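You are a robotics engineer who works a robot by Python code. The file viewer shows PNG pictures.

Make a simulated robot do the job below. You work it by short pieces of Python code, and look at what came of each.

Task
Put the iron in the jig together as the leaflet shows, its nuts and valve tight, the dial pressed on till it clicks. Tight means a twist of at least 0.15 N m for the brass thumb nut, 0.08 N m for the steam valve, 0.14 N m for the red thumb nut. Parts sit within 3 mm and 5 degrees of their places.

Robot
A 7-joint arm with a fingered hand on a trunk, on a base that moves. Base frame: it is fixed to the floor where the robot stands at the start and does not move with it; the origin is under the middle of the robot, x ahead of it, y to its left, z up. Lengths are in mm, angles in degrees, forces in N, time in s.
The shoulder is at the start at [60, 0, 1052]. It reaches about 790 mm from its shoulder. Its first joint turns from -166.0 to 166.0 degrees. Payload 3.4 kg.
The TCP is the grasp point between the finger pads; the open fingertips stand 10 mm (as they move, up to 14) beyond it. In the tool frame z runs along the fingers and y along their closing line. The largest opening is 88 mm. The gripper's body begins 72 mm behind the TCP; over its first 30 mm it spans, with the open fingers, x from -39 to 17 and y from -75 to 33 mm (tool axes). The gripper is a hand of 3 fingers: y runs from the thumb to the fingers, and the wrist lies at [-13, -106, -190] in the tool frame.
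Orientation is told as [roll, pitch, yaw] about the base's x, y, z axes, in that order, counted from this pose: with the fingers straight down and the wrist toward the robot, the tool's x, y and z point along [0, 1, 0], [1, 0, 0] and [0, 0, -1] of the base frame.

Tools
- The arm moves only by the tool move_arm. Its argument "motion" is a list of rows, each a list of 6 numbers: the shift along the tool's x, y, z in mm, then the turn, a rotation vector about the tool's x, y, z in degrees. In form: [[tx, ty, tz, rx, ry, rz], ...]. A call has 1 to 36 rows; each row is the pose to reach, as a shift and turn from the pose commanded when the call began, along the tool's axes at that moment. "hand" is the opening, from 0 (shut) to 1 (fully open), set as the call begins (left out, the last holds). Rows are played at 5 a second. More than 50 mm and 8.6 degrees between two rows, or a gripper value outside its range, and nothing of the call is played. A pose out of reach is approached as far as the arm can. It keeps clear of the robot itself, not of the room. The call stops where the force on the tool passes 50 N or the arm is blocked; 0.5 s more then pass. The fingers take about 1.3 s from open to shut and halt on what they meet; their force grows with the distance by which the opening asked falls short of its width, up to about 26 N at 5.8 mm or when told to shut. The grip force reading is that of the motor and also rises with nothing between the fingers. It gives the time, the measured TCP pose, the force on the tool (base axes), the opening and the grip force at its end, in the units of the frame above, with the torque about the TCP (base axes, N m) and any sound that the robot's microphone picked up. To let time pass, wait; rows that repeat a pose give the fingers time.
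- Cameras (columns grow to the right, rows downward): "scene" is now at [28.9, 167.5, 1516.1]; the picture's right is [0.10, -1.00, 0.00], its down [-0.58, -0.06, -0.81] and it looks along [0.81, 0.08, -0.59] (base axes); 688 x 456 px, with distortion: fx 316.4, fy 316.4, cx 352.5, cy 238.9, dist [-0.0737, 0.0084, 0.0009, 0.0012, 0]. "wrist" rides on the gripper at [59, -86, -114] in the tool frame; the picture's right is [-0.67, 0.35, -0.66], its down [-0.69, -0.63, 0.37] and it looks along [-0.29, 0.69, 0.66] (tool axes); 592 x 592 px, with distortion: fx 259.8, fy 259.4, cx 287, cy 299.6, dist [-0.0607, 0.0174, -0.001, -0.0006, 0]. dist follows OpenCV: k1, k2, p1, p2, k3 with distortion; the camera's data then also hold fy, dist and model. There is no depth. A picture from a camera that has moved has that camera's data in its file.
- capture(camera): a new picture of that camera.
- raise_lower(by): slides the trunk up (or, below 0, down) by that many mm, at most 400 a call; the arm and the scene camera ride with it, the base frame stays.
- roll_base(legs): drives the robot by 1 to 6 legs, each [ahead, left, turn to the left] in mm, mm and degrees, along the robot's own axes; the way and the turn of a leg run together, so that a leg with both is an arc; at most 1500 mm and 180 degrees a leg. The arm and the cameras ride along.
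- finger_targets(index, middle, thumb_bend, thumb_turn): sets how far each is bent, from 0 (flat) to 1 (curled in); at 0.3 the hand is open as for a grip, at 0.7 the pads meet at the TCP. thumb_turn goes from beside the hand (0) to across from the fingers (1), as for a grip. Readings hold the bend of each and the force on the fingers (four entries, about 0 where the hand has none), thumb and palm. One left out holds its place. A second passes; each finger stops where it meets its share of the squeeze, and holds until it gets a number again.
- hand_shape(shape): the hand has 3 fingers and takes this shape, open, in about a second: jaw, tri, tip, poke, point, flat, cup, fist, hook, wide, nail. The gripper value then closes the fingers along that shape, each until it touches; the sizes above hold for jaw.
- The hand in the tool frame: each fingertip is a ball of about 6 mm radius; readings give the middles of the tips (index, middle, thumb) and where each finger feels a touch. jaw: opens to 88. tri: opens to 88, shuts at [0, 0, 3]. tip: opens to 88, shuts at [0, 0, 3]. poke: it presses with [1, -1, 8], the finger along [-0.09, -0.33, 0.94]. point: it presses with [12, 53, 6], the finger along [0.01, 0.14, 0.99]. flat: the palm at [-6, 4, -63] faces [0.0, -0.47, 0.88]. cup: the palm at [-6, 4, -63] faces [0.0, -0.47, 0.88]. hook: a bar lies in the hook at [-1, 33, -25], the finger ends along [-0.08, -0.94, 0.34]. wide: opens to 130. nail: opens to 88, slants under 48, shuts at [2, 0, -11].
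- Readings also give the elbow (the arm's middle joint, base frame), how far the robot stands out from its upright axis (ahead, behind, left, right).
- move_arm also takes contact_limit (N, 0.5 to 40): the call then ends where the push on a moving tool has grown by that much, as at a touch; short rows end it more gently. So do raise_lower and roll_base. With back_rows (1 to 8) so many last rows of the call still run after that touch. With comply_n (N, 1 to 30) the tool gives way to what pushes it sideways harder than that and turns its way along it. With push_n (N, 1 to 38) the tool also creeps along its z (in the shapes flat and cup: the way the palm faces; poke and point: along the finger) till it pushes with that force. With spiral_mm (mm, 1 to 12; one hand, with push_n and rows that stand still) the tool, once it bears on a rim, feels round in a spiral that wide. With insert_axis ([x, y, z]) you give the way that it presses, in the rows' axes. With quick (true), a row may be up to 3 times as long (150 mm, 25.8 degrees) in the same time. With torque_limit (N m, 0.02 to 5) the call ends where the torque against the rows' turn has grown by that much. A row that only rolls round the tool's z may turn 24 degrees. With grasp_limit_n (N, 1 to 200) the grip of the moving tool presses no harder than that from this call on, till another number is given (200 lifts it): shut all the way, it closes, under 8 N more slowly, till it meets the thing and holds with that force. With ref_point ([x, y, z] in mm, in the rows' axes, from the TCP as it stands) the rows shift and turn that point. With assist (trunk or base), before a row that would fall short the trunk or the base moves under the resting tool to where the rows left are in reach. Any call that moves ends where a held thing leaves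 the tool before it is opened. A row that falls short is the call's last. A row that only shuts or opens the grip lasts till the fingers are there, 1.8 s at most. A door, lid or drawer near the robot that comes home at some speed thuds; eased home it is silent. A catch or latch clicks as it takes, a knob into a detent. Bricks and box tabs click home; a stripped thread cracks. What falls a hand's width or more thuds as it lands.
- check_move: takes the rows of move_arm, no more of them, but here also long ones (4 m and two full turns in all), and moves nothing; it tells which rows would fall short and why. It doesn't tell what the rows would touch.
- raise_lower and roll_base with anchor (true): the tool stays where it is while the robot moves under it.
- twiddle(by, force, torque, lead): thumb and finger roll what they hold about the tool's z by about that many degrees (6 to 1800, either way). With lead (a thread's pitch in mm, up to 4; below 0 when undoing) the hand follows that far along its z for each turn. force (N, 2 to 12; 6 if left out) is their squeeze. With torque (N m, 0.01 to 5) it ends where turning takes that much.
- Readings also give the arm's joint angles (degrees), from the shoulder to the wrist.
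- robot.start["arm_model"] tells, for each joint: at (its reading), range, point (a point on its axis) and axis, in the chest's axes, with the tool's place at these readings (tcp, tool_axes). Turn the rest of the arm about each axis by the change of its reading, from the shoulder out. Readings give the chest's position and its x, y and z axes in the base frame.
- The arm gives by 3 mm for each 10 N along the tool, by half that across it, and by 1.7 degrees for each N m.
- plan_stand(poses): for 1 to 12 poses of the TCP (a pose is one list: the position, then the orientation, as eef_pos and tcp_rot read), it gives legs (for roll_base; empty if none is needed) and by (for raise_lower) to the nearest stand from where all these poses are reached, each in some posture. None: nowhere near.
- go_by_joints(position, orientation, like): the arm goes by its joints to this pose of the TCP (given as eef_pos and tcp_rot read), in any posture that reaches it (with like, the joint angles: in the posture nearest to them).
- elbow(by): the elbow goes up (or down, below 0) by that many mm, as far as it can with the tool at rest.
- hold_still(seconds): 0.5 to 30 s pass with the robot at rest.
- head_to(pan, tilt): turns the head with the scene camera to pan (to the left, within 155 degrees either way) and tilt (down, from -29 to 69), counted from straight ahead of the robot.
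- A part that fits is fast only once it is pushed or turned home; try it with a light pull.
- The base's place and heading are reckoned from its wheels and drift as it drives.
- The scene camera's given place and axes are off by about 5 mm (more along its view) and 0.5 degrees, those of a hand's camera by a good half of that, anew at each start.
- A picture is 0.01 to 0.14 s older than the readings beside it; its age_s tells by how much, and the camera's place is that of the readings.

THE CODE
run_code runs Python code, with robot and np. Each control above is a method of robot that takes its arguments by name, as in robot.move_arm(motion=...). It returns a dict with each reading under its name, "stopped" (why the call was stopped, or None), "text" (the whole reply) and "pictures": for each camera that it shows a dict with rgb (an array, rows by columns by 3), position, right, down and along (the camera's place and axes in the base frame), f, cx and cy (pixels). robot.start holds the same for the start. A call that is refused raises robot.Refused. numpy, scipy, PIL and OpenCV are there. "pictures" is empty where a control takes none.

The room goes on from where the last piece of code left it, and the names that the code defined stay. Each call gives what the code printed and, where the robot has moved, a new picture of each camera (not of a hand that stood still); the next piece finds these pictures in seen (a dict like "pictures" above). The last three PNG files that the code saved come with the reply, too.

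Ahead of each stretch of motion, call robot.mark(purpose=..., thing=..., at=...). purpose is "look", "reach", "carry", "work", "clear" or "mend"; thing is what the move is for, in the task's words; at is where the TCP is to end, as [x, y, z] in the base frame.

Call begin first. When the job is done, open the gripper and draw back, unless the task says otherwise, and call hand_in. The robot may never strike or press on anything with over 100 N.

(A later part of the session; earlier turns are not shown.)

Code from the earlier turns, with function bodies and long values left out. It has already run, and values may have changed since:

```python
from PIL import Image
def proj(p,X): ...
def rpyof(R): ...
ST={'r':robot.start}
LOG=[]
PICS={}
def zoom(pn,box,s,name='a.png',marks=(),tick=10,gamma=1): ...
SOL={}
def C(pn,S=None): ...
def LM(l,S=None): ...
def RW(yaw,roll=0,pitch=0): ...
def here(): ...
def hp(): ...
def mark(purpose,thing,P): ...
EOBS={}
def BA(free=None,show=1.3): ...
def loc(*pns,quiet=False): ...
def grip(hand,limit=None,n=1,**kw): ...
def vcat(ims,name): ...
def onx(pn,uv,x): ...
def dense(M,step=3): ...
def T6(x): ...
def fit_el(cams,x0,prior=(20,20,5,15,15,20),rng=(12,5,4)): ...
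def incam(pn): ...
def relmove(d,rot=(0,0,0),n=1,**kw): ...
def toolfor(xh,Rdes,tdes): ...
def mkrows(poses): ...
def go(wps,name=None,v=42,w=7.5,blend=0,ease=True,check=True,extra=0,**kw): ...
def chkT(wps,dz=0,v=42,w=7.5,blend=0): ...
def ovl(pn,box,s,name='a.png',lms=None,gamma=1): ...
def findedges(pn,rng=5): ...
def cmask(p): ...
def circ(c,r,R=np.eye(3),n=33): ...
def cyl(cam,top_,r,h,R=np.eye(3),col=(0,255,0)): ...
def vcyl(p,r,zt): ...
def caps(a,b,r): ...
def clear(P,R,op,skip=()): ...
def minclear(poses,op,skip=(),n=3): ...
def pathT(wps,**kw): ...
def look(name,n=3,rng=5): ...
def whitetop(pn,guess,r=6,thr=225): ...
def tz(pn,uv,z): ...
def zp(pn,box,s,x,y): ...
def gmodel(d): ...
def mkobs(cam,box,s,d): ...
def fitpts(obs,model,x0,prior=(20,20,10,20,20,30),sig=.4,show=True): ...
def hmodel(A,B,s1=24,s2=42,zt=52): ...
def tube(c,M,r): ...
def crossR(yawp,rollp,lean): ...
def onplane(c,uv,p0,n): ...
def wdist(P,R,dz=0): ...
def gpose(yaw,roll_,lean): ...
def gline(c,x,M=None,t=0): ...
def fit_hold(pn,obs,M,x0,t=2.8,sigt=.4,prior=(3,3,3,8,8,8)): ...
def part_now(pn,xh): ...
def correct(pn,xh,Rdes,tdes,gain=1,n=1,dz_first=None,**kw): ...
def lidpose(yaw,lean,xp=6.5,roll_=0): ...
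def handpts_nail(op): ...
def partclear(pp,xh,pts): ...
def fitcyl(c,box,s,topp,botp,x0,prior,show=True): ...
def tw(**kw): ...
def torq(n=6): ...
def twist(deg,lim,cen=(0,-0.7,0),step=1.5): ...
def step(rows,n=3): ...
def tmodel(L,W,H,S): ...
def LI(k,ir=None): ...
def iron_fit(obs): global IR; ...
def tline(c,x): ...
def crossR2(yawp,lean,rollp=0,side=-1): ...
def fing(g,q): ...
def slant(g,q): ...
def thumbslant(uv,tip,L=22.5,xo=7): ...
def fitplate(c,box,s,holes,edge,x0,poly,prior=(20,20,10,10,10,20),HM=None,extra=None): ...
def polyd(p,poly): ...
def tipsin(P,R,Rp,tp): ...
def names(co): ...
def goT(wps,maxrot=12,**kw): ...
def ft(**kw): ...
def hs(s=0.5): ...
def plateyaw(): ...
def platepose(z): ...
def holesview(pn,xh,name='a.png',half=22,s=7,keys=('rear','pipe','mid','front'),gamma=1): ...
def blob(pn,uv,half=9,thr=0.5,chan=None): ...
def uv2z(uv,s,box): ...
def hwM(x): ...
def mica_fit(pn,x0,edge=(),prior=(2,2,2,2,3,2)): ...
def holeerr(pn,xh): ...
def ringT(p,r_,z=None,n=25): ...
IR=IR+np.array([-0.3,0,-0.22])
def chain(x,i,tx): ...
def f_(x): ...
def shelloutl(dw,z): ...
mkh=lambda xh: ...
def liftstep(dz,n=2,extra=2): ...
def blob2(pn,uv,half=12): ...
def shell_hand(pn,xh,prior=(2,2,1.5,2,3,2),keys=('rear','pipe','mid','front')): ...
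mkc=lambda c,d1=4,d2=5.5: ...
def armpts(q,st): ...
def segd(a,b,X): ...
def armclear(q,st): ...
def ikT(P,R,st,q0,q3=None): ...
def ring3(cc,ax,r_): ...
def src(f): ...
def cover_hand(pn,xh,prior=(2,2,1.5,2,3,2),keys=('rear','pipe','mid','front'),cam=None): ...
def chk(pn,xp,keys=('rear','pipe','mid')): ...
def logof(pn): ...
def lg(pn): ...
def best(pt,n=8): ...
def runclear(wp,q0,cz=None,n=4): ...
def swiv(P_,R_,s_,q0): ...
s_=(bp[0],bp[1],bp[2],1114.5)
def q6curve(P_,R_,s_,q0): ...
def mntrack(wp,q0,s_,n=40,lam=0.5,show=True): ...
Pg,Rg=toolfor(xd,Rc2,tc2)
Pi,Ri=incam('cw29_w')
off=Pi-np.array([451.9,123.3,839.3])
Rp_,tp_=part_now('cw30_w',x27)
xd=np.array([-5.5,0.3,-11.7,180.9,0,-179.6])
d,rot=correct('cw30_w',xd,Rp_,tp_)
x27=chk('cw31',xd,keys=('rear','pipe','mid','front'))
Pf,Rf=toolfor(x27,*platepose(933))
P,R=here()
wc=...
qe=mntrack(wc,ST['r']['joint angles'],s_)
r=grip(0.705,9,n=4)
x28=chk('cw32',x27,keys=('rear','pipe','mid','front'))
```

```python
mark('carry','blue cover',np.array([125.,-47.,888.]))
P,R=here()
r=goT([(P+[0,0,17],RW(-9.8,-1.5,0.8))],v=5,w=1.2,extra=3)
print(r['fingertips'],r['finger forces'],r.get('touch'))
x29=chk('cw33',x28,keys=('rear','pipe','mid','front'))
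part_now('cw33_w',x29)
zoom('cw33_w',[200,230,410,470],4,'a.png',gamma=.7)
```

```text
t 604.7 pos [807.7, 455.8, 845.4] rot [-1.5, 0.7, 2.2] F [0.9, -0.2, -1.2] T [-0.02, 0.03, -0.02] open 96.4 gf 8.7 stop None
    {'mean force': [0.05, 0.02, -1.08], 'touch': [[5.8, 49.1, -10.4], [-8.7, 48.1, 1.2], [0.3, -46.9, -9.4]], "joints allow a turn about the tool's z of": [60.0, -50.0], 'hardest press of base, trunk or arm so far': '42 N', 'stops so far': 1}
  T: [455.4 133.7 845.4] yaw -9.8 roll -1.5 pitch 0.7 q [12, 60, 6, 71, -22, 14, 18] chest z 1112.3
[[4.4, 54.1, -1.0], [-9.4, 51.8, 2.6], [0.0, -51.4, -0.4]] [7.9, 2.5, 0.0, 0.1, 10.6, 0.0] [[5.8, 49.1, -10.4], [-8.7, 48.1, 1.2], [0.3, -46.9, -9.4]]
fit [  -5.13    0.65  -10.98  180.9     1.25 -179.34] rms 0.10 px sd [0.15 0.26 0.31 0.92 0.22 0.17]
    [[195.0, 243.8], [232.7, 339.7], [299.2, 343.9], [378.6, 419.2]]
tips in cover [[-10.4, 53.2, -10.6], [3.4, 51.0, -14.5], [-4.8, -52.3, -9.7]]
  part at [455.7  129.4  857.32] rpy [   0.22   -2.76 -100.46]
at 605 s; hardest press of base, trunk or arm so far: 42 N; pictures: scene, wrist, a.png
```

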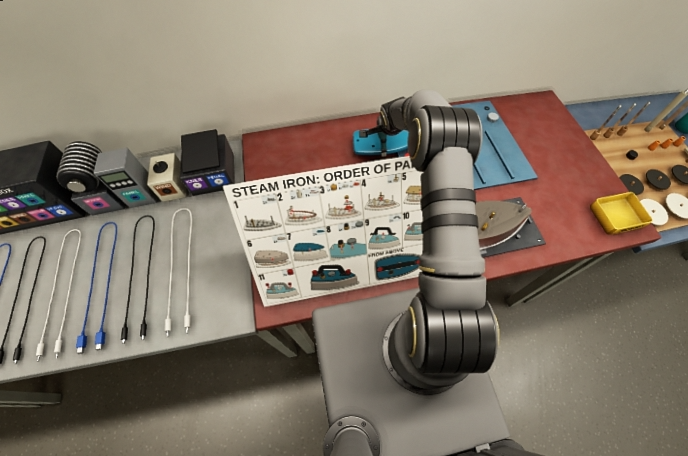

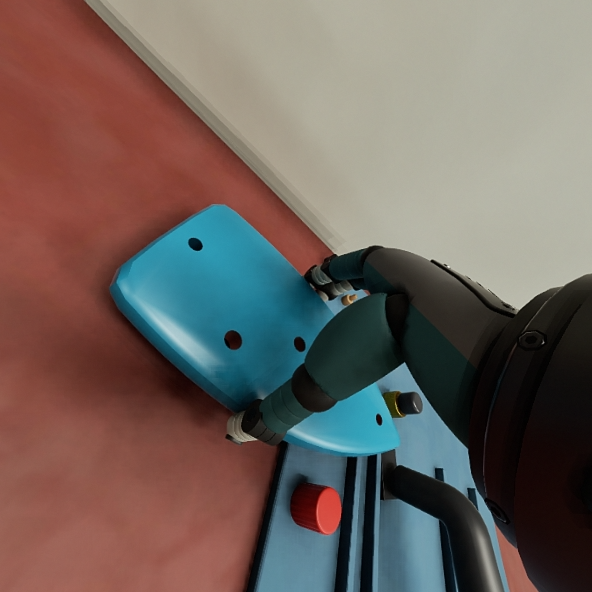

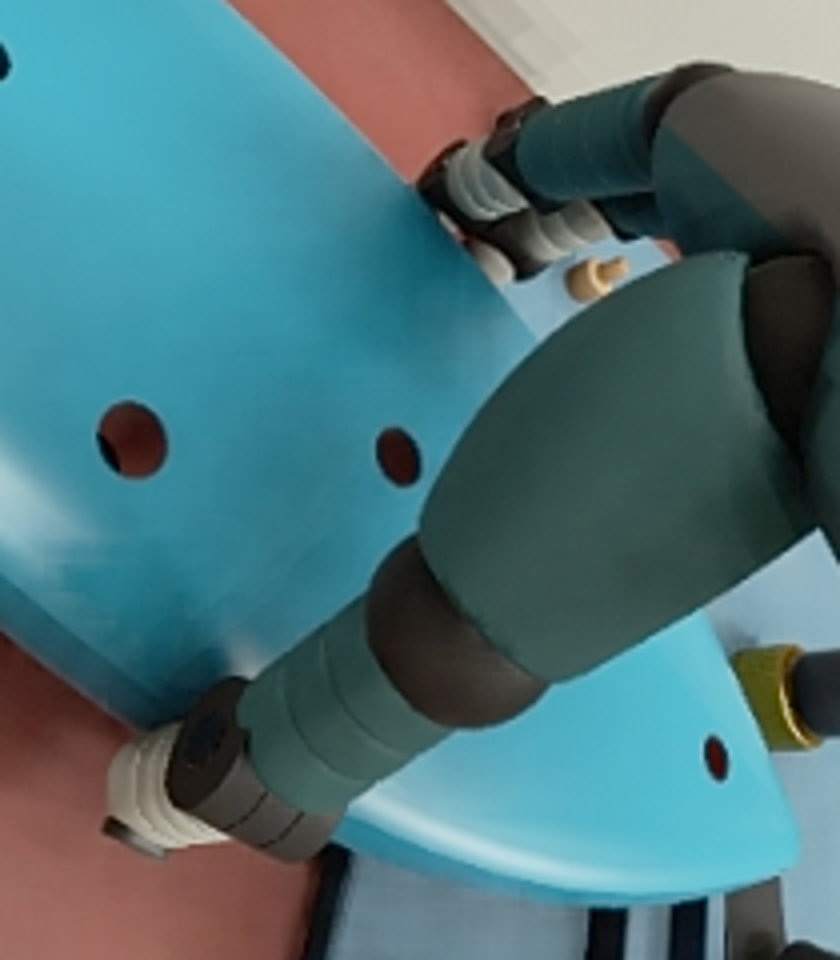

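```python
r=hs(1.5);print(r.get('touch'))
x30=chk('cw34',x29,keys=('rear','pipe','mid','front'))
zoom('cw34_w',[200,230,410,470],4,'a.png',gamma=.7)
```

```text
t 606.2 pos [807.8, 456.0, 845.5] rot [-1.5, 0.7, 2.2] F [0.1, -0.3, -1.7] T [-0.02, 0.0, -0.04] open 96.4 gf 8.5 stop None
    {'mean force': [0.23, -0.1, -1.0], 'touch': [[6.7, 48.7, -9.8], [-8.8, 48.1, 1.0], [0.9, -47.2, -8.9]], 'hardest press of base, trunk or arm so far': '42 N', 'stops so far': 1}
   [[4.4, 54.1, -1.0], [-9.4, 51.8, 2.6], [0.0, -51.4, -0.4]] [0.28, 0.29, 0.38, 0.97] [7.9, 2.6, 0.1, 0.0, 10.6, 0.1]
[[6.7, 48.7, -9.8], [-8.8, 48.1, 1.0], [0.9, -47.2, -8.9]]
fit [  -5.15    0.68  -10.93  180.92    1.18 -179.35] rms 0.09 px sd [0.15 0.26 0.31 0.92 0.22 0.17]
    [[195.1, 243.8], [232.7, 339.7], [299.2, 343.9], [378.5, 419.2]]
tips in cover [[-10.4, 53.1, -10.6], [3.4, 50.9, -14.4], [-4.8, -52.3, -9.6]]
at 606 s; hardest press of base, trunk or arm so far: 42 N; pictures: scene, wrist, a.png
```

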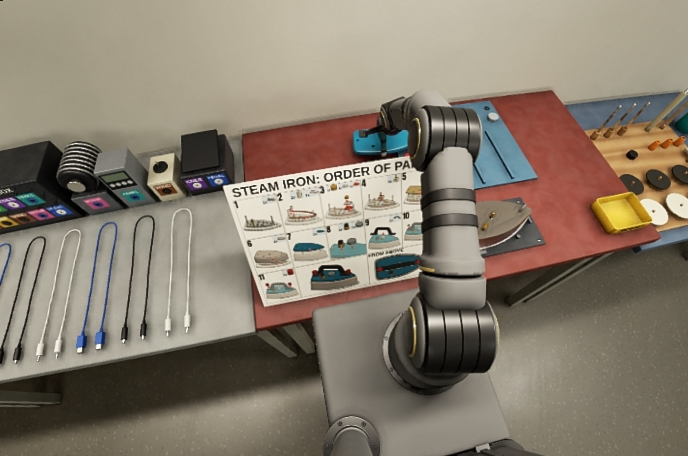

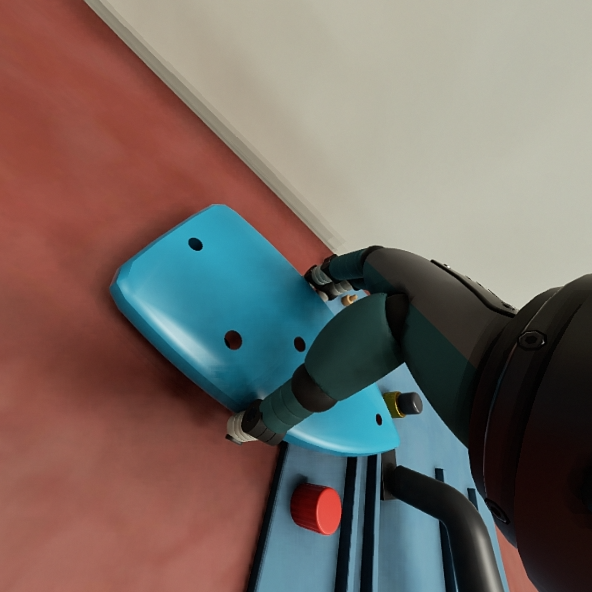

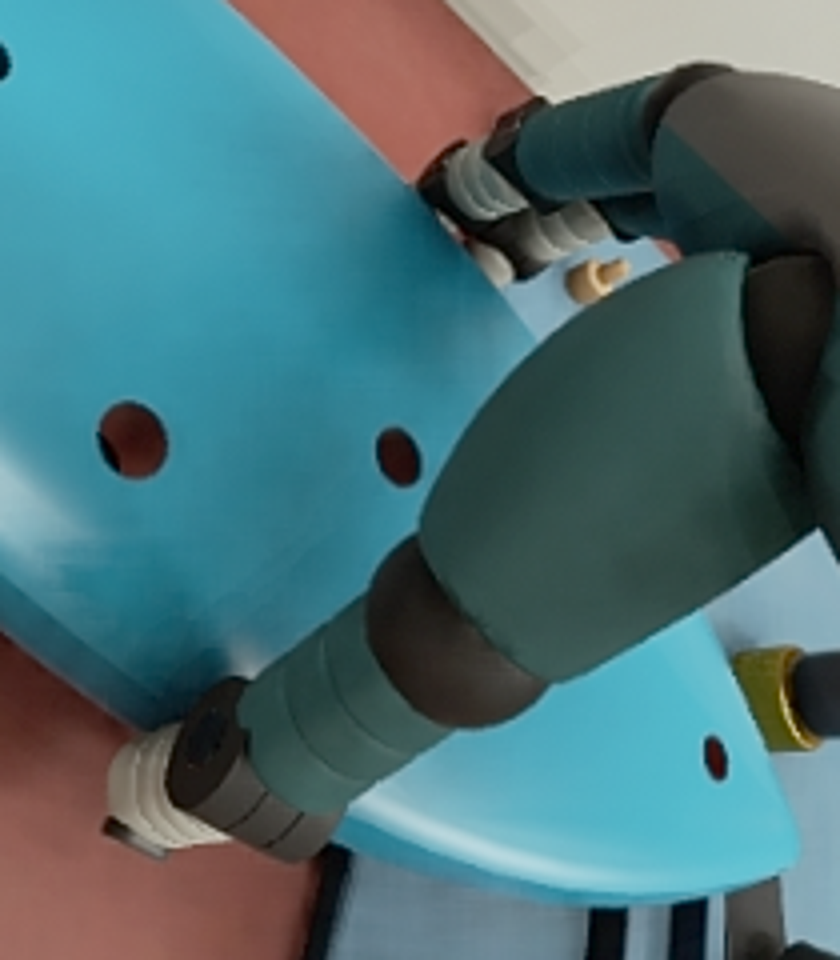

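```python
Pf,Rf=toolfor(x30,*platepose(937));print(Pf,rpyof(Rf))
P,R=here()
wc=[(np.array([448,122,905.]),RW(-9,0.5,1)),(np.array([425,85,930.]),RW(-6,1,1)),(np.array([335,-22,933.]),RW(0,1,1)),(np.array([190,-45,931.]),Rf),(Pf,Rf)]
pp=pathT(wc,v=32,w=5,blend=25);print(len(pp),minclear(pp,97),partclear(pp,x30,np.r_[shelloutl(6,-12),[[0,0,-12],[-40,0,-12],[40,0,-12]]]))
mntrack(wc,ST['r']['joint angles'],s_,n=20)
r=goT(wc,maxrot=20,v=32,w=5,blend=25)
print(r['fingertips'],r['finger forces'],r.get('touch'))
print(armclear(np.array(r['joint angles']),s_))
look('cw35')
x31=chk('cw35',x30,keys=('rear','pipe','mid','front'))
holeerr('cw35_w',x31)
holesview('cw35_w',x31,'b.png')
zoom('cw35_w',[80,150,440,520],3,'a.png',mkh(x31),gamma=.8)
```

```text
[124.31 -47.45 926.19] [1.19 0.9  2.23]
16 [('shaft', 23.1), ('handle', 28.5), ('h3', 29.3)] [('fs', 10.8), ('handle', 11.7), ('h3', 11.7), ('rs', 12.2)]
[448. 122. 905.] [ 0.  1. -9.] [ 20.  52.  14.  75. -21.  19.  11.] clear 39
[425.  85. 930.] [ 1.  1. -6.] [ 33.  48.  23.  79. -19.  21.  -0.] clear 62
[335. -22. 933.] [ 1.  1. -0.] [ 66.  48.  43.  89. -17.  23. -28.] clear 63
[190. -45. 931.] [1. 1. 2.] [103.  43.  60. 114. -14.  21. -47.] clear 52
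[124. -47. 926.] [1. 1. 2.] [120.  43.  67. 123. -14.  22. -55.] clear 87
t 610.8 pos [520.9, 209.4, 927.5] rot [1.2, 0.9, 13.9] F [-0.4, 0.2, -1.7] T [-0.03, -0.07, -0.01] open 95.2 gf 8.7 stop None
    {'touch': [[6.4, 48.4, -9.2], [-9.1, 47.3, 1.7], [1.1, -48.2, -9.5]], "joints allow a turn about the tool's z of": [40.0, -170.0], 'hardest press of base, trunk or arm so far': '42 N', 'stops so far': 1}
  T: [123.7 -47.8 927.5] yaw 1.9 roll 1.2 pitch 0.9 q [121, 44, 68, 124, -19, 22, -50] chest z 1114.4
[[5.1, 54.4, 0.2], [-9.6, 51.0, 1.6], [0.1, -52.4, 0.0]] [6.7, 2.6, 0.1, 0.1, 9.4, 0.0] [[6.4, 48.4, -9.2], [-9.1, 47.3, 1.7], [1.1, -48.2, -9.5]]
{'fore': 190, 'fore2': 331, 'elbow': 390, 'upper': 247, 'wrist': 176, 'hand': 115}
  cam says [124.73 -48.31 927.61] [1.13 0.91 1.87] ['pAB', 'pCD', 'pDA', 'mAB', 'mCD']
fit [  -5.24    0.11  -10.13  180.71    1.38 -179.05] rms 0.11 px sd [0.15 0.26 0.31 0.93 0.23 0.18]
    [[194.1, 245.2], [231.4, 340.7], [298.0, 345.0], [377.7, 420.7]]
tips in cover [[-11.5, 54.0, -10.7], [3.2, 50.8, -12.4], [-4.7, -52.7, -9.4]]
  part at [125.18 -53.74 937.63] rpy [ -0.22  -0.26 -89.08]
    rear [ 0.72 -0.94 21.42]
    front [-1.12 -0.95 22.15]
    pipe [ 0.19 -0.69 29.46]
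    mid [-0.19 -0.95 35.33]
at 611 s; hardest press of base, trunk or arm so far: 42 N; pictures: scene, wrist, b.png, a.png
```

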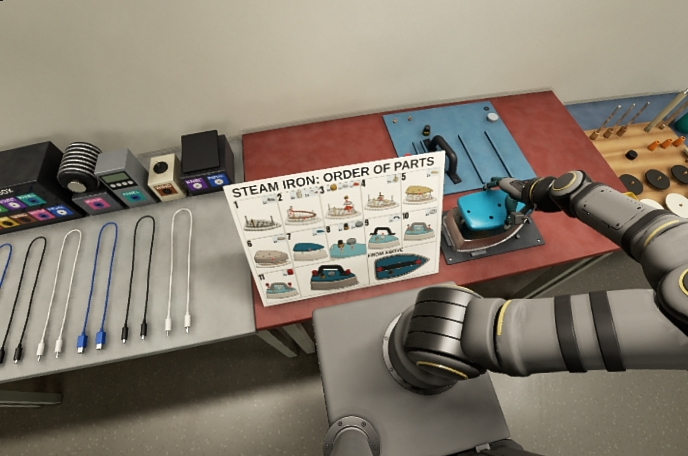

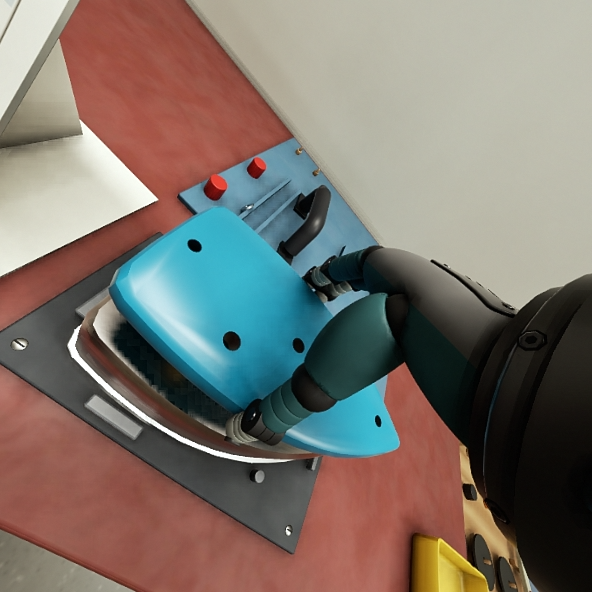

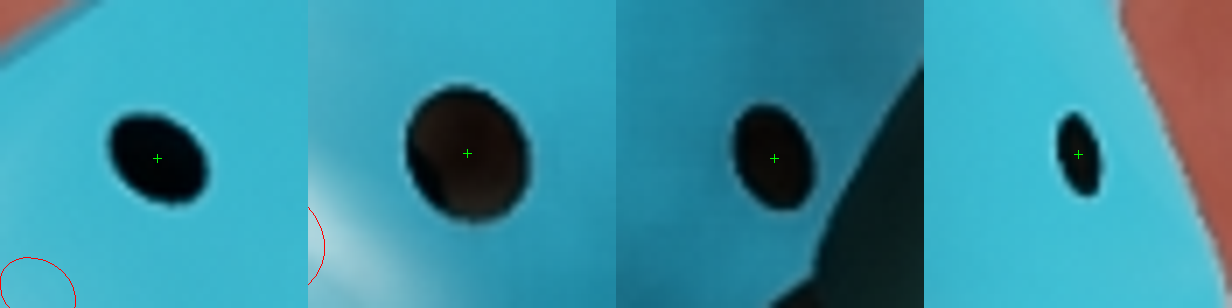

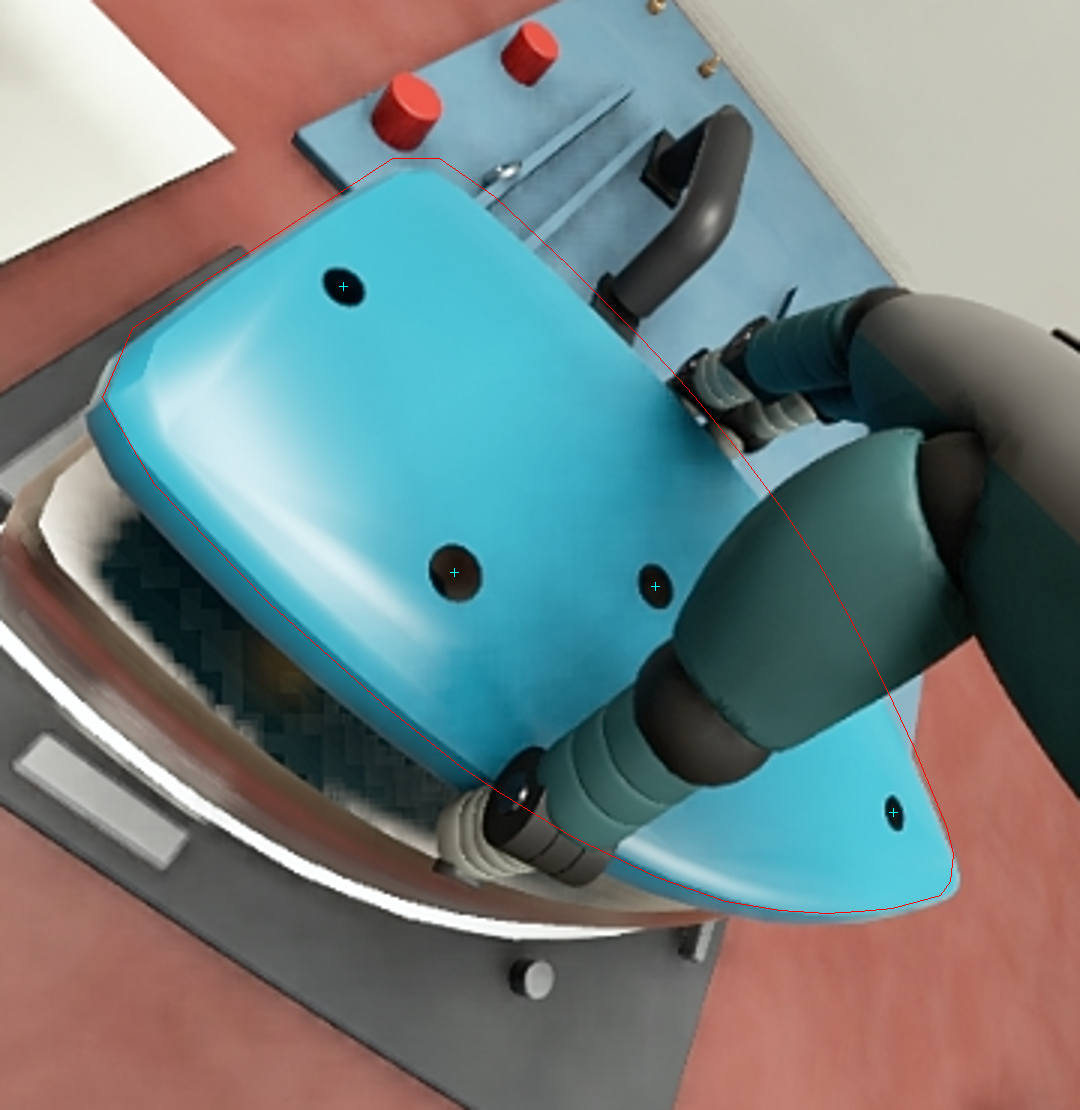

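```python
def studview(pn,name=None,half=18,s=8,gamma=1):
    c=C(pn);ims=[];a=np.linspace(0,2*np.pi,25)
    for k,(p_,r_) in {'rear':(LI('rs:stud'),3),'pipe':(LI('pipe:pipe'),4),'mid':(np.r_[platepose(0)[1][:2],902.3],3),'front':(LI('fs:stud'),3)}.items():
        uv=proj(c,p_)[0];ring=p_+r_*np.c_[np.cos(a),np.sin(a),0*a]
        ims.append(zoom(pn,[uv[0]-half,uv[1]-half,uv[0]+half,uv[1]+half],s,None,[(proj(c,ring),(255,0,0),'l')],gamma=gamma))
    o=Image.new('RGB',(sum(i.width for i in ims),ims[0].height));x=0
    for i in ims: o.paste(i,(x,0));x+=i.width
    if name: o.save(name)
    return o
a=studview('sh27_w');b=studview('sh28_w');o=Image.new('RGB',(a.width,a.height*2));o.paste(a,(0,0));o.paste(b,(0,a.height));o.save('a.png')
print(IR,LI('rs:stud'),LI('fs:stud'),LI('pipe:pipe'))
```

```text
[1.75 1.81 1.45] [123.2   25.25 915.85] [ 127.58 -132.67  915.85] [ 98.14 -19.42 908.12]
at 611 s; hardest press of base, trunk or arm so far: 42 N; pictures: a.png
```

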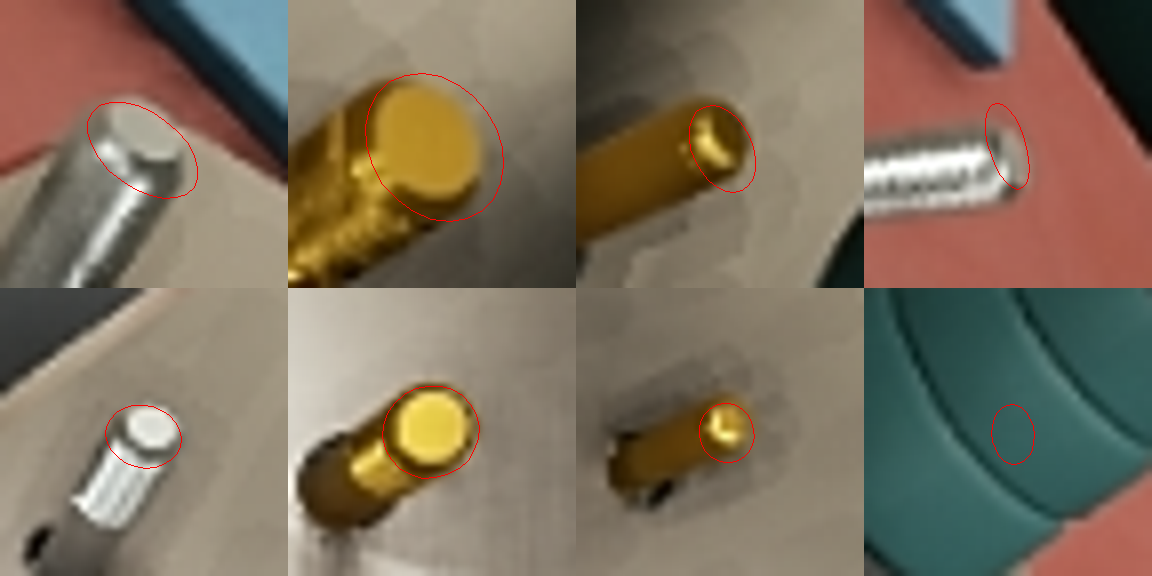

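```python
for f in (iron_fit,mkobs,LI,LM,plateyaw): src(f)
for pn in ('sh27_w','sh28_w'):
    c=C(pn);print(pn,EOBS.get(pn) and [e[0][:2]+e[1][1] for e in EOBS[pn]],[proj(c,p)[0].round(1) for p in (LI('rs:stud'),LI('pipe:pipe'),np.r_[platepose(0)[1][:2],902.3],LI('fs:stud'))])
a=studview('sh27_w',half=14,s=13);b=studview('sh28_w',half=14,s=13);o=Image.new('RGB',(a.width,a.height*2));o.paste(a,(0,0));o.paste(b,(0,a.height));o.save('a.png')
```

```text
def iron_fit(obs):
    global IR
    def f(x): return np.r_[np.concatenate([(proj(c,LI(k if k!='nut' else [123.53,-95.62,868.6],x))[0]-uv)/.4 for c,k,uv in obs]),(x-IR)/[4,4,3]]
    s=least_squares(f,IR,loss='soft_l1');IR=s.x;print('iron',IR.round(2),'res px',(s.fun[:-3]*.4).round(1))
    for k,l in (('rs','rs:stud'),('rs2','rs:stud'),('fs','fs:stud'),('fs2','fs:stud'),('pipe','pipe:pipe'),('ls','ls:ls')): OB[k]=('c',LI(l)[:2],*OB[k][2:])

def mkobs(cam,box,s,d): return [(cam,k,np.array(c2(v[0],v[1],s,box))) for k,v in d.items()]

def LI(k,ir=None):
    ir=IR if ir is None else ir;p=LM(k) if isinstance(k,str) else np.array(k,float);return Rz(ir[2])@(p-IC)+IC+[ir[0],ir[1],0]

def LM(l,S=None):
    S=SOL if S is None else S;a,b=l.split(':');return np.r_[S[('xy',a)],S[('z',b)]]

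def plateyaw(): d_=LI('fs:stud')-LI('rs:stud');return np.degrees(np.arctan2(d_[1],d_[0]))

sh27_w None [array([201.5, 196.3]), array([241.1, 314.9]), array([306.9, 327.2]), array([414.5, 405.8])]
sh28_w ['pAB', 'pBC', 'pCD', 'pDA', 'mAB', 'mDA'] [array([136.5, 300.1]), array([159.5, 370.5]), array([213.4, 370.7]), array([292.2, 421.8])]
at 611 s; hardest press of base, trunk or arm so far: 42 N; pictures: a.png
```

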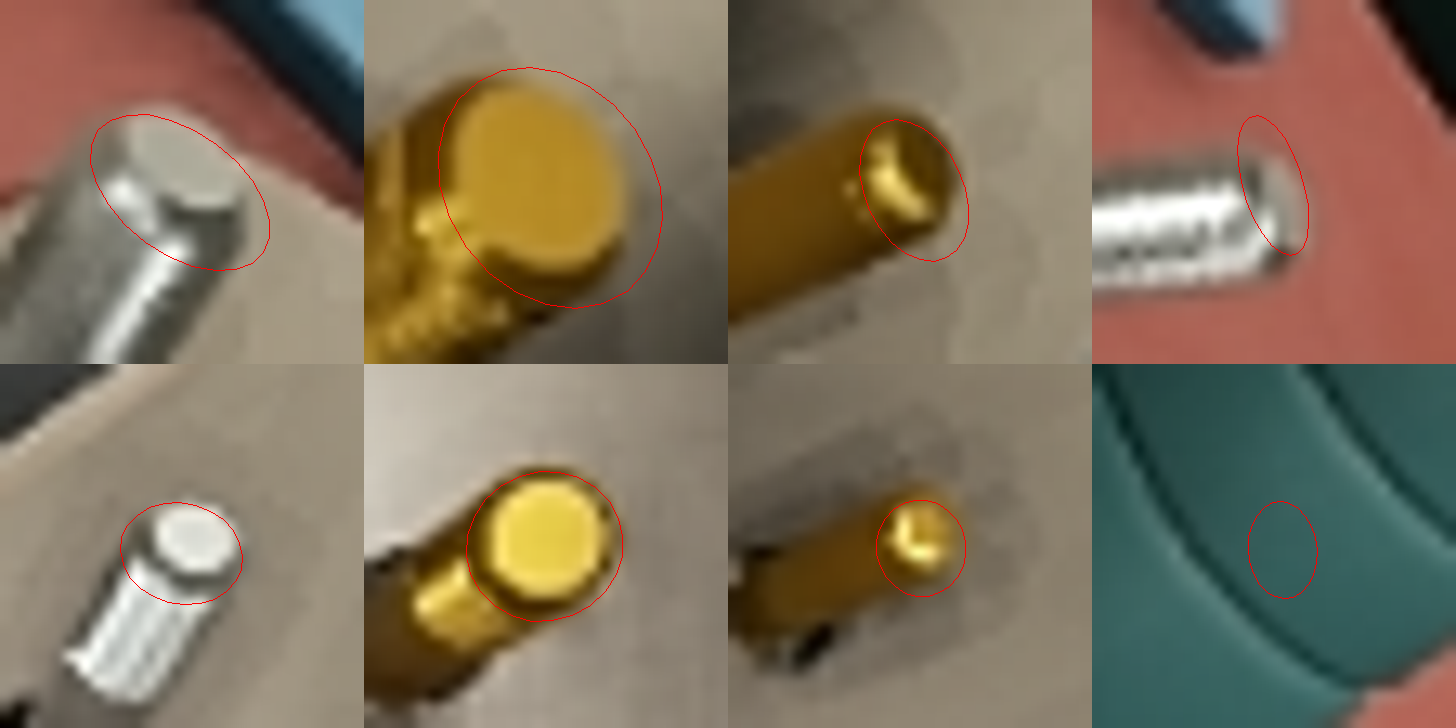

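```python
o27={'rs:stud':(0,-2.6),'pipe:pipe':(-0.9,-1.2),'fs:stud':(0.8,1.8)};o28={'rs:stud':(0.9,-1.0),'pipe:pipe':(0.15,-0.6)}
uv27={k:proj(C('sh27_w'),LI(k))[0]+d for k,d in o27.items()};uv28={k:proj(C('sh28_w'),LI(k))[0]+d for k,d in o28.items()}
findedges('sh27_w',5);BA(lambda k:k==('noise','sh27_w'));print(SOL.get(('noise','sh27_w')),[e[0][:2]+e[1][1] for e in EOBS['sh27_w']])
iron_fit([(C('sh27_w'),k,v) for k,v in uv27.items()]+[(C('sh28_w'),k,v) for k,v in uv28.items()])
holeerr('cw35_w',x31)
d,rot=correct('cw35_w',x31,*platepose(931))
```

```text
[ 0.96 -0.43 -0.25 -0.03 -0.05  0.06] ['pAB', 'pCD', 'pDA', 'mAB', 'mDA']
iron [2.01 1.7  0.85] res px [-0.1  0.9 -0.4 -0.1 -1.  -0.   0.4  0.1  0.3 -0.3]
  part at [125.18 -53.74 937.63] rpy [ -0.22  -0.26 -89.08]
    rear [-0.36 -0.85 21.42]
    front [-0.54 -0.82 22.15]
    pipe [-0.43 -0.86 29.46]
    mid [-0.45 -0.83 35.33]
  corr [ 0.48  0.88 -6.61] [ 0.27 -0.22  0.06]
at 611 s; hardest press of base, trunk or arm so far: 42 N; pictures: none, as the robot has not moved
```

```python
r=relmove(d,rot,n=2,extra=1)
look('cw36')
x32=chk('cw36',x31,keys=('rear','pipe','mid','front'))
holeerr('cw36_w',x32)
holesview('cw36_w',x32,'b.png',gamma=.5)
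```

```text
t 611.6 pos [520.4, 211.0, 920.4] rot [1.6, 0.7, 13.9] F [0.7, 0.2, -0.9] T [-0.03, -0.01, 0.0] open 95.2 gf 9.4 stop None
    {'touch': [[5.7, 48.6, -9.5], [-9.1, 47.1, 1.8], [0.5, -47.6, -9.4]], "joints allow a turn about the tool's z of": [40.0, -170.0], 'hardest press of base, trunk or arm so far': '42 N', 'stops so far': 1}
  T: [123.5 -46.1 920.4] yaw 1.9 roll 1.6 pitch 0.7 q [120, 45, 67, 124, -20, 22, -50] chest z 1114.4
  cam says [125.08 -47.07 920.7 ] [1.58 0.75 1.86] ['pAB', 'pCD', 'pDA', 'mAB', 'mCD', 'mDA']
fit [  -5.23    0.11  -10.13  180.65    1.42 -179.05] rms 0.11 px sd [0.15 0.26 0.31 0.93 0.23 0.18]
    [[194.1, 245.2], [231.4, 340.7], [298.0, 345.0], [377.7, 420.6]]
tips in cover [[-11.5, 54.0, -10.7], [3.2, 50.8, -12.4], [-4.7, -52.7, -9.4]]
  part at [125.5  -52.57 930.68] rpy [ -0.12   0.15 -89.1 ]
    rear [-0.01  0.32 15.04]
    front [-0.24  0.35 14.62]
    pipe [-0.09  0.32 22.71]
    mid [-0.13  0.34 28.38]
at 612 s; hardest press of base, trunk or arm so far: 42 N; pictures: scene, wrist, b.png
```

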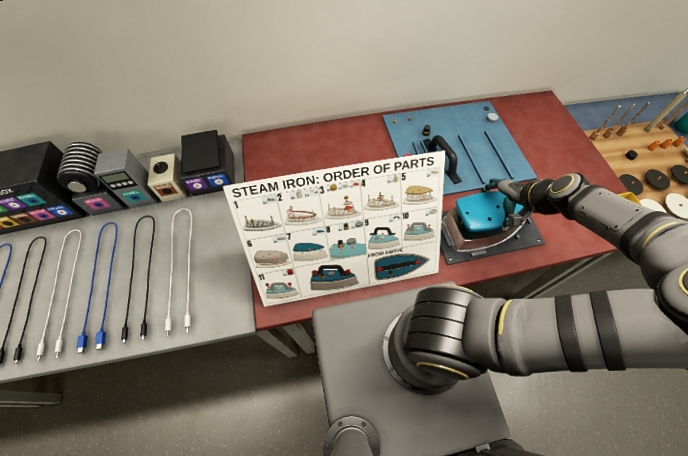

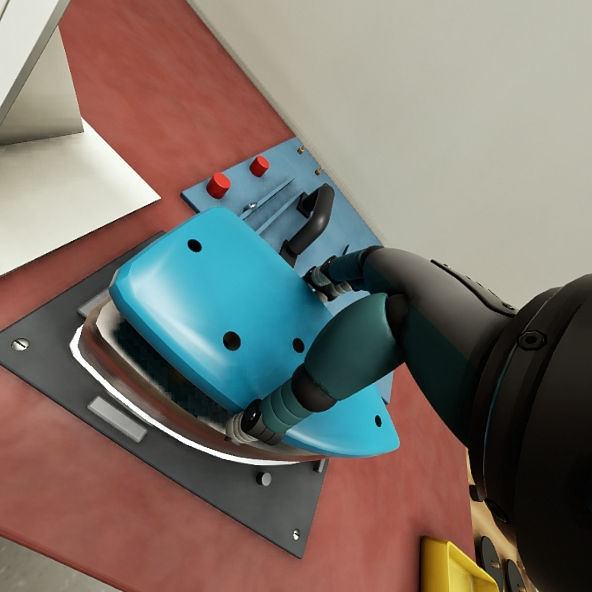

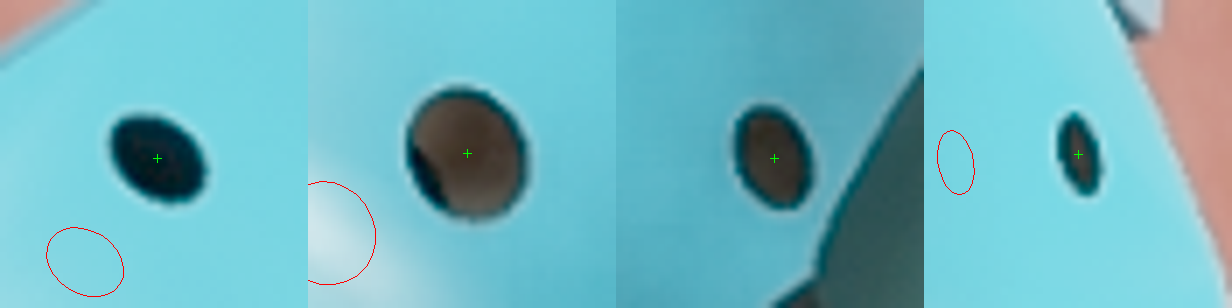

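```python
r=relmove([0.2,-0.2,-8],n=4,contact_limit=1.8)
print(r['finger forces'],r.get('touch'))
look('cw37')
x33=chk('cw37',x32,keys=('rear','pipe','mid','front'))
holeerr('cw37_w',x33)
holesview('cw37_w',x33,'b.png',gamma=.5)
```

```text
t 613.1 pos [522.5, 211.1, 911.5] rot [1.7, 0.8, 14.1] F [-0.5, -0.1, -0.6] T [-0.04, 0.0, -0.06] open 94.7 gf 8.4 stop None
    {'touch': [[6.5, 47.7, -9.1], [-7.3, 47.4, 2.3], [0.0, -47.4, -8.9]], "joints allow a turn about the tool's z of": [40.0, -170.0], 'hardest press of base, trunk or arm so far': '42 N', 'stops so far': 1}
  T: [125.6 -46.5 911.5] yaw 2.1 roll 1.7 pitch 0.8 q [118, 46, 65, 123, -20, 20, -50] chest z 1114.4
[6.8, 2.5, 0.0, 0.0, 10.3, 0.1] [[6.5, 47.7, -9.1], [-7.3, 47.4, 2.3], [0.0, -47.4, -8.9]]
  cam says [125.86 -47.26 912.04] [1.64 0.78 1.94] ['pAB', 'pCD', 'pDA', 'mAB', 'mCD', 'mDA']
fit [  -5.29    0.14  -10.28  180.79    1.89 -179.33] rms 0.10 px sd [0.15 0.26 0.31 0.94 0.23 0.17]
    [[193.4, 246.2], [231.3, 341.2], [298.3, 345.0], [378.9, 420.0]]
tips in cover [[-11.4, 54.0, -10.9], [2.5, 50.7, -13.3], [-5.1, -52.7, -9.4]]
  part at [126.33 -52.82 922.16] rpy [ -0.01  -0.27 -88.73]
    rear [0.32 0.06 5.94]
    front [1.09 0.1  6.68]
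    pipe [ 0.53 -0.11 13.89]
    mid [ 0.7   0.08 19.86]
at 613 s; hardest press of base, trunk or arm so far: 42 N; pictures: scene, wrist, b.png
```

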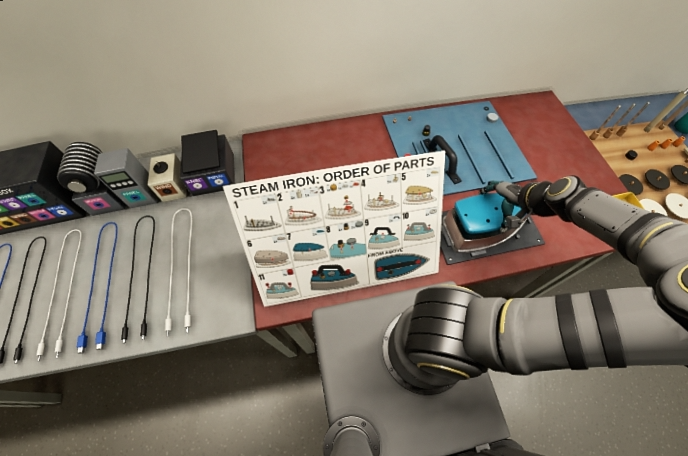

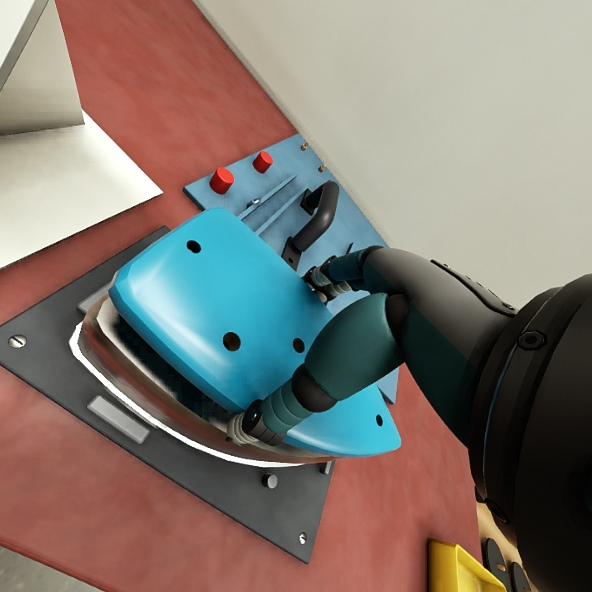

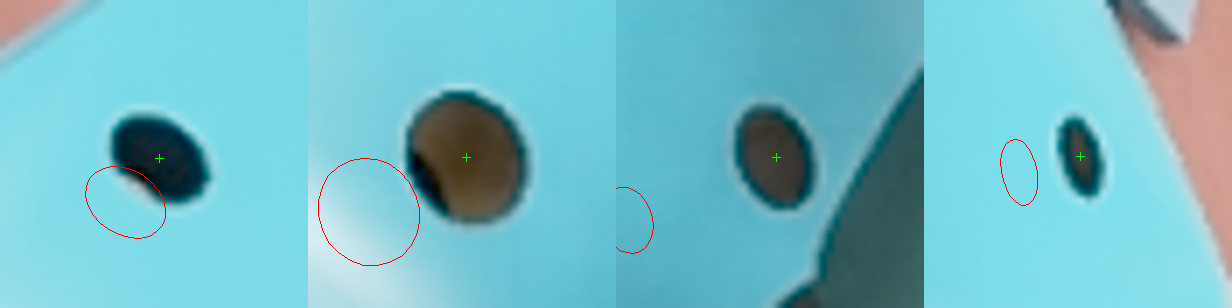

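```python
r=relmove([-0.5,0,-10],n=4,contact_limit=2.0)
print(r['finger forces'],r.get('touch'))
look('cw38')
zoom('cw38_w',[150,190,420,460],4,'a.png',gamma=.8)
x34=chk('cw38',x33,keys=('pipe','mid'))
holeerr('cw38_w',x33)
holesview('cw38_w',x33,'b.png',gamma=.7)
```

```text
t 614.3 pos [521.7, 209.0, 902.5] rot [1.5, 0.7, 14.4] F [-0.7, 0.5, 0.0] T [-0.03, 0.0, -0.03] open 94.7 gf 8.6 stop None
    {'touch': [[6.2, 48.2, -8.5], [-9.1, 47.2, 1.9], [0.7, -47.9, -8.3]], "joints allow a turn about the tool's z of": [50.0, -170.0], 'hardest press of base, trunk or arm so far': '42 N', 'stops so far': 1}
  T: [124.4 -48.4 902.5] yaw 2.4 roll 1.5 pitch 0.7 q [117, 48, 63, 123, -21, 19, -51] chest z 1114.4
[6.9, 2.6, 0.1, 0.0, 10.3, 0.1] [[6.2, 48.2, -8.5], [-9.1, 47.2, 1.9], [0.7, -47.9, -8.3]]
  cam says [125.52 -48.   901.54] [1.56 0.71 2.21] ['pAB', 'pCD', 'pDA', 'mAB', 'mCD', 'mDA']
fit [  -5.17    0.32   -9.92  180.57    1.39 -179.46] rms 0.01 px sd [1.11 1.52 1.79 2.71 2.64 0.66]
    [[231.3, 340.9], [298.0, 344.9]]
tips in cover [[-11.0, 53.9, -10.4], [2.9, 50.6, -12.7], [-5.0, -52.9, -9.3]]
  part at [126.   -53.55 911.67] rpy [  0.07  -0.34 -88.46]
    rear [-0.38 -0.68 -4.65]
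    front [ 1.15 -0.61 -3.7 ]
    pipe [ 0.04 -0.97  3.32]
    mid [ 0.38 -0.65  9.37]
at 614 s; hardest press of base, trunk or arm so far: 42 N; pictures: scene, wrist, a.png, b.png
```

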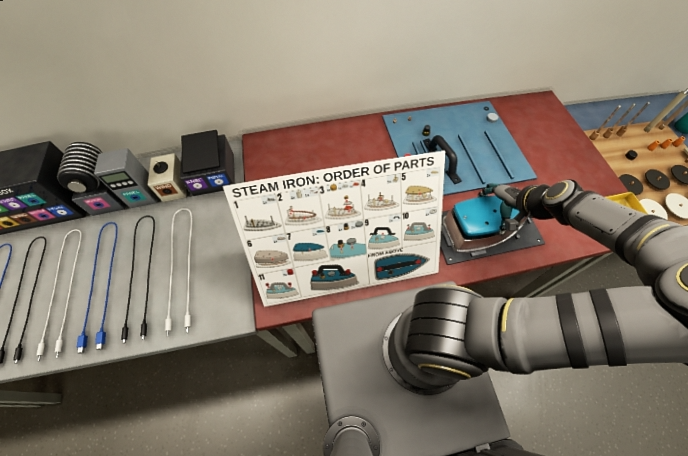

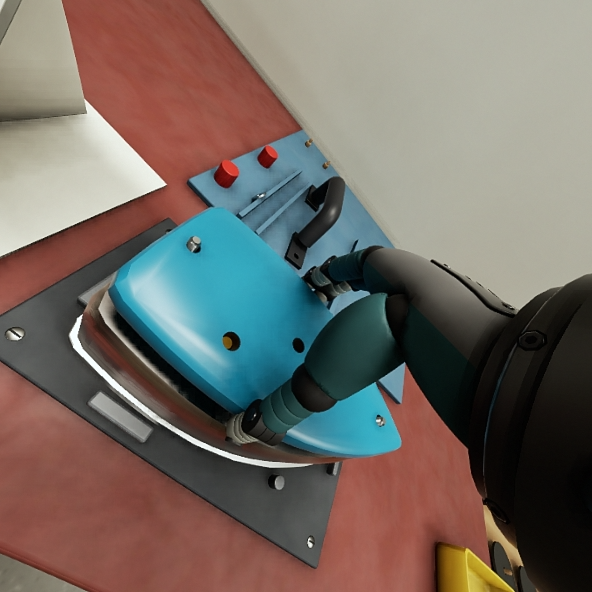

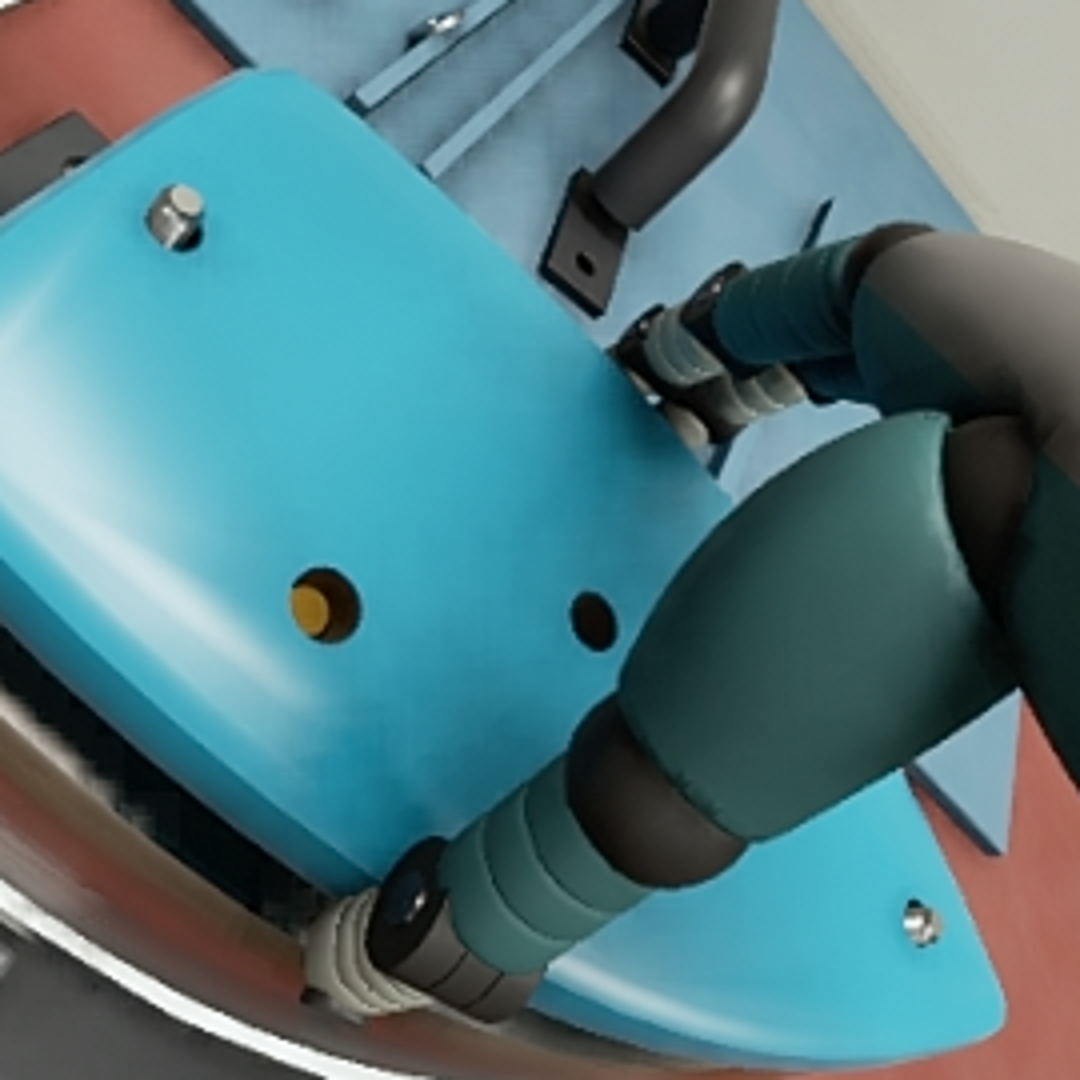

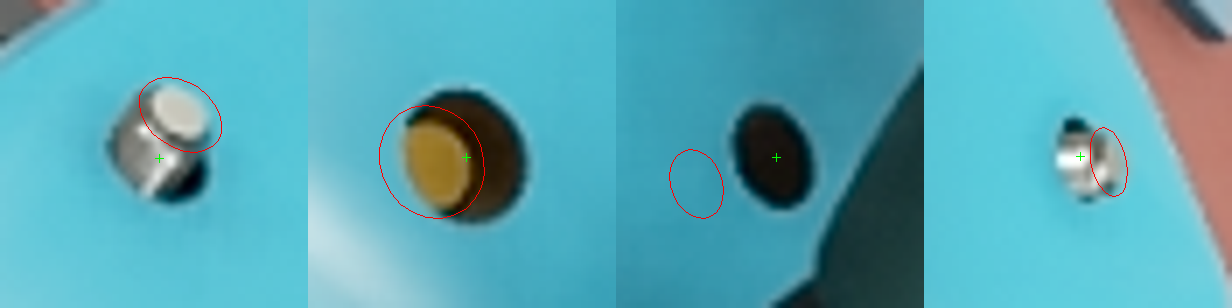

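```python
r=relmove([0,0.5,-17],n=6,contact_limit=2.2)
print(r['finger forces'],r.get('touch'))
look('cw39')
zoom('cw39_w',[90,190,420,480],4,'a.png',gamma=.8)
holeerr('cw39_w',x34)
holesview('cw39_w',x34,'b.png',gamma=.7)
```

```text
t 616.0 pos [521.4, 211.7, 891.9] rot [1.5, 0.6, 14.4] F [-0.4, -0.8, 0.2] T [-0.02, -0.04, -0.01] open 94.6 gf 9.3 stop stopped in row 6: the force on the tool changed by as much as was asked; the commanded pose now lies on the row's line, as far along as the tool got
    {'touch': [[5.8, 47.9, -8.5], [-10.0, 48.6, 4.1], [0.6, -48.3, -10.0]], "joints allow a turn about the tool's z of": [60.0, -170.0], 'hardest press of base, trunk or arm so far': '42 N', 'stops so far': 1, 'stopped in row 6': "the force on the tool changed by as much as was asked; the commanded pose now lies on the row's line, as far along as the tool got"}
  T: [124.6 -45.6 891.9] yaw 2.4 roll 1.5 pitch 0.6 q [116, 49, 62, 123, -22, 18, -51] chest z 1114.3
[7.2, 2.6, 0.0, 0.0, 10.0, 0.1] [[5.8, 47.9, -8.5], [-10.0, 48.6, 4.1], [0.6, -48.3, -10.0]]
  cam says [125.91 -46.91 891.65] [1.58 0.55 2.2 ] ['pAB', 'pCD', 'pDA', 'mAB', 'mCD', 'mDA']
  part at [126.54 -52.33 901.42] rpy [  0.     0.19 -88.33]
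    rear [ -0.02   0.54 -14.18]
    front [  1.86   0.61 -14.7 ]
    pipe [ 0.5   0.2  -6.59]
    mid [ 0.91  0.57 -0.88]
at 616 s; hardest press of base, trunk or arm so far: 42 N; pictures: scene, wrist, a.png, b.png
```

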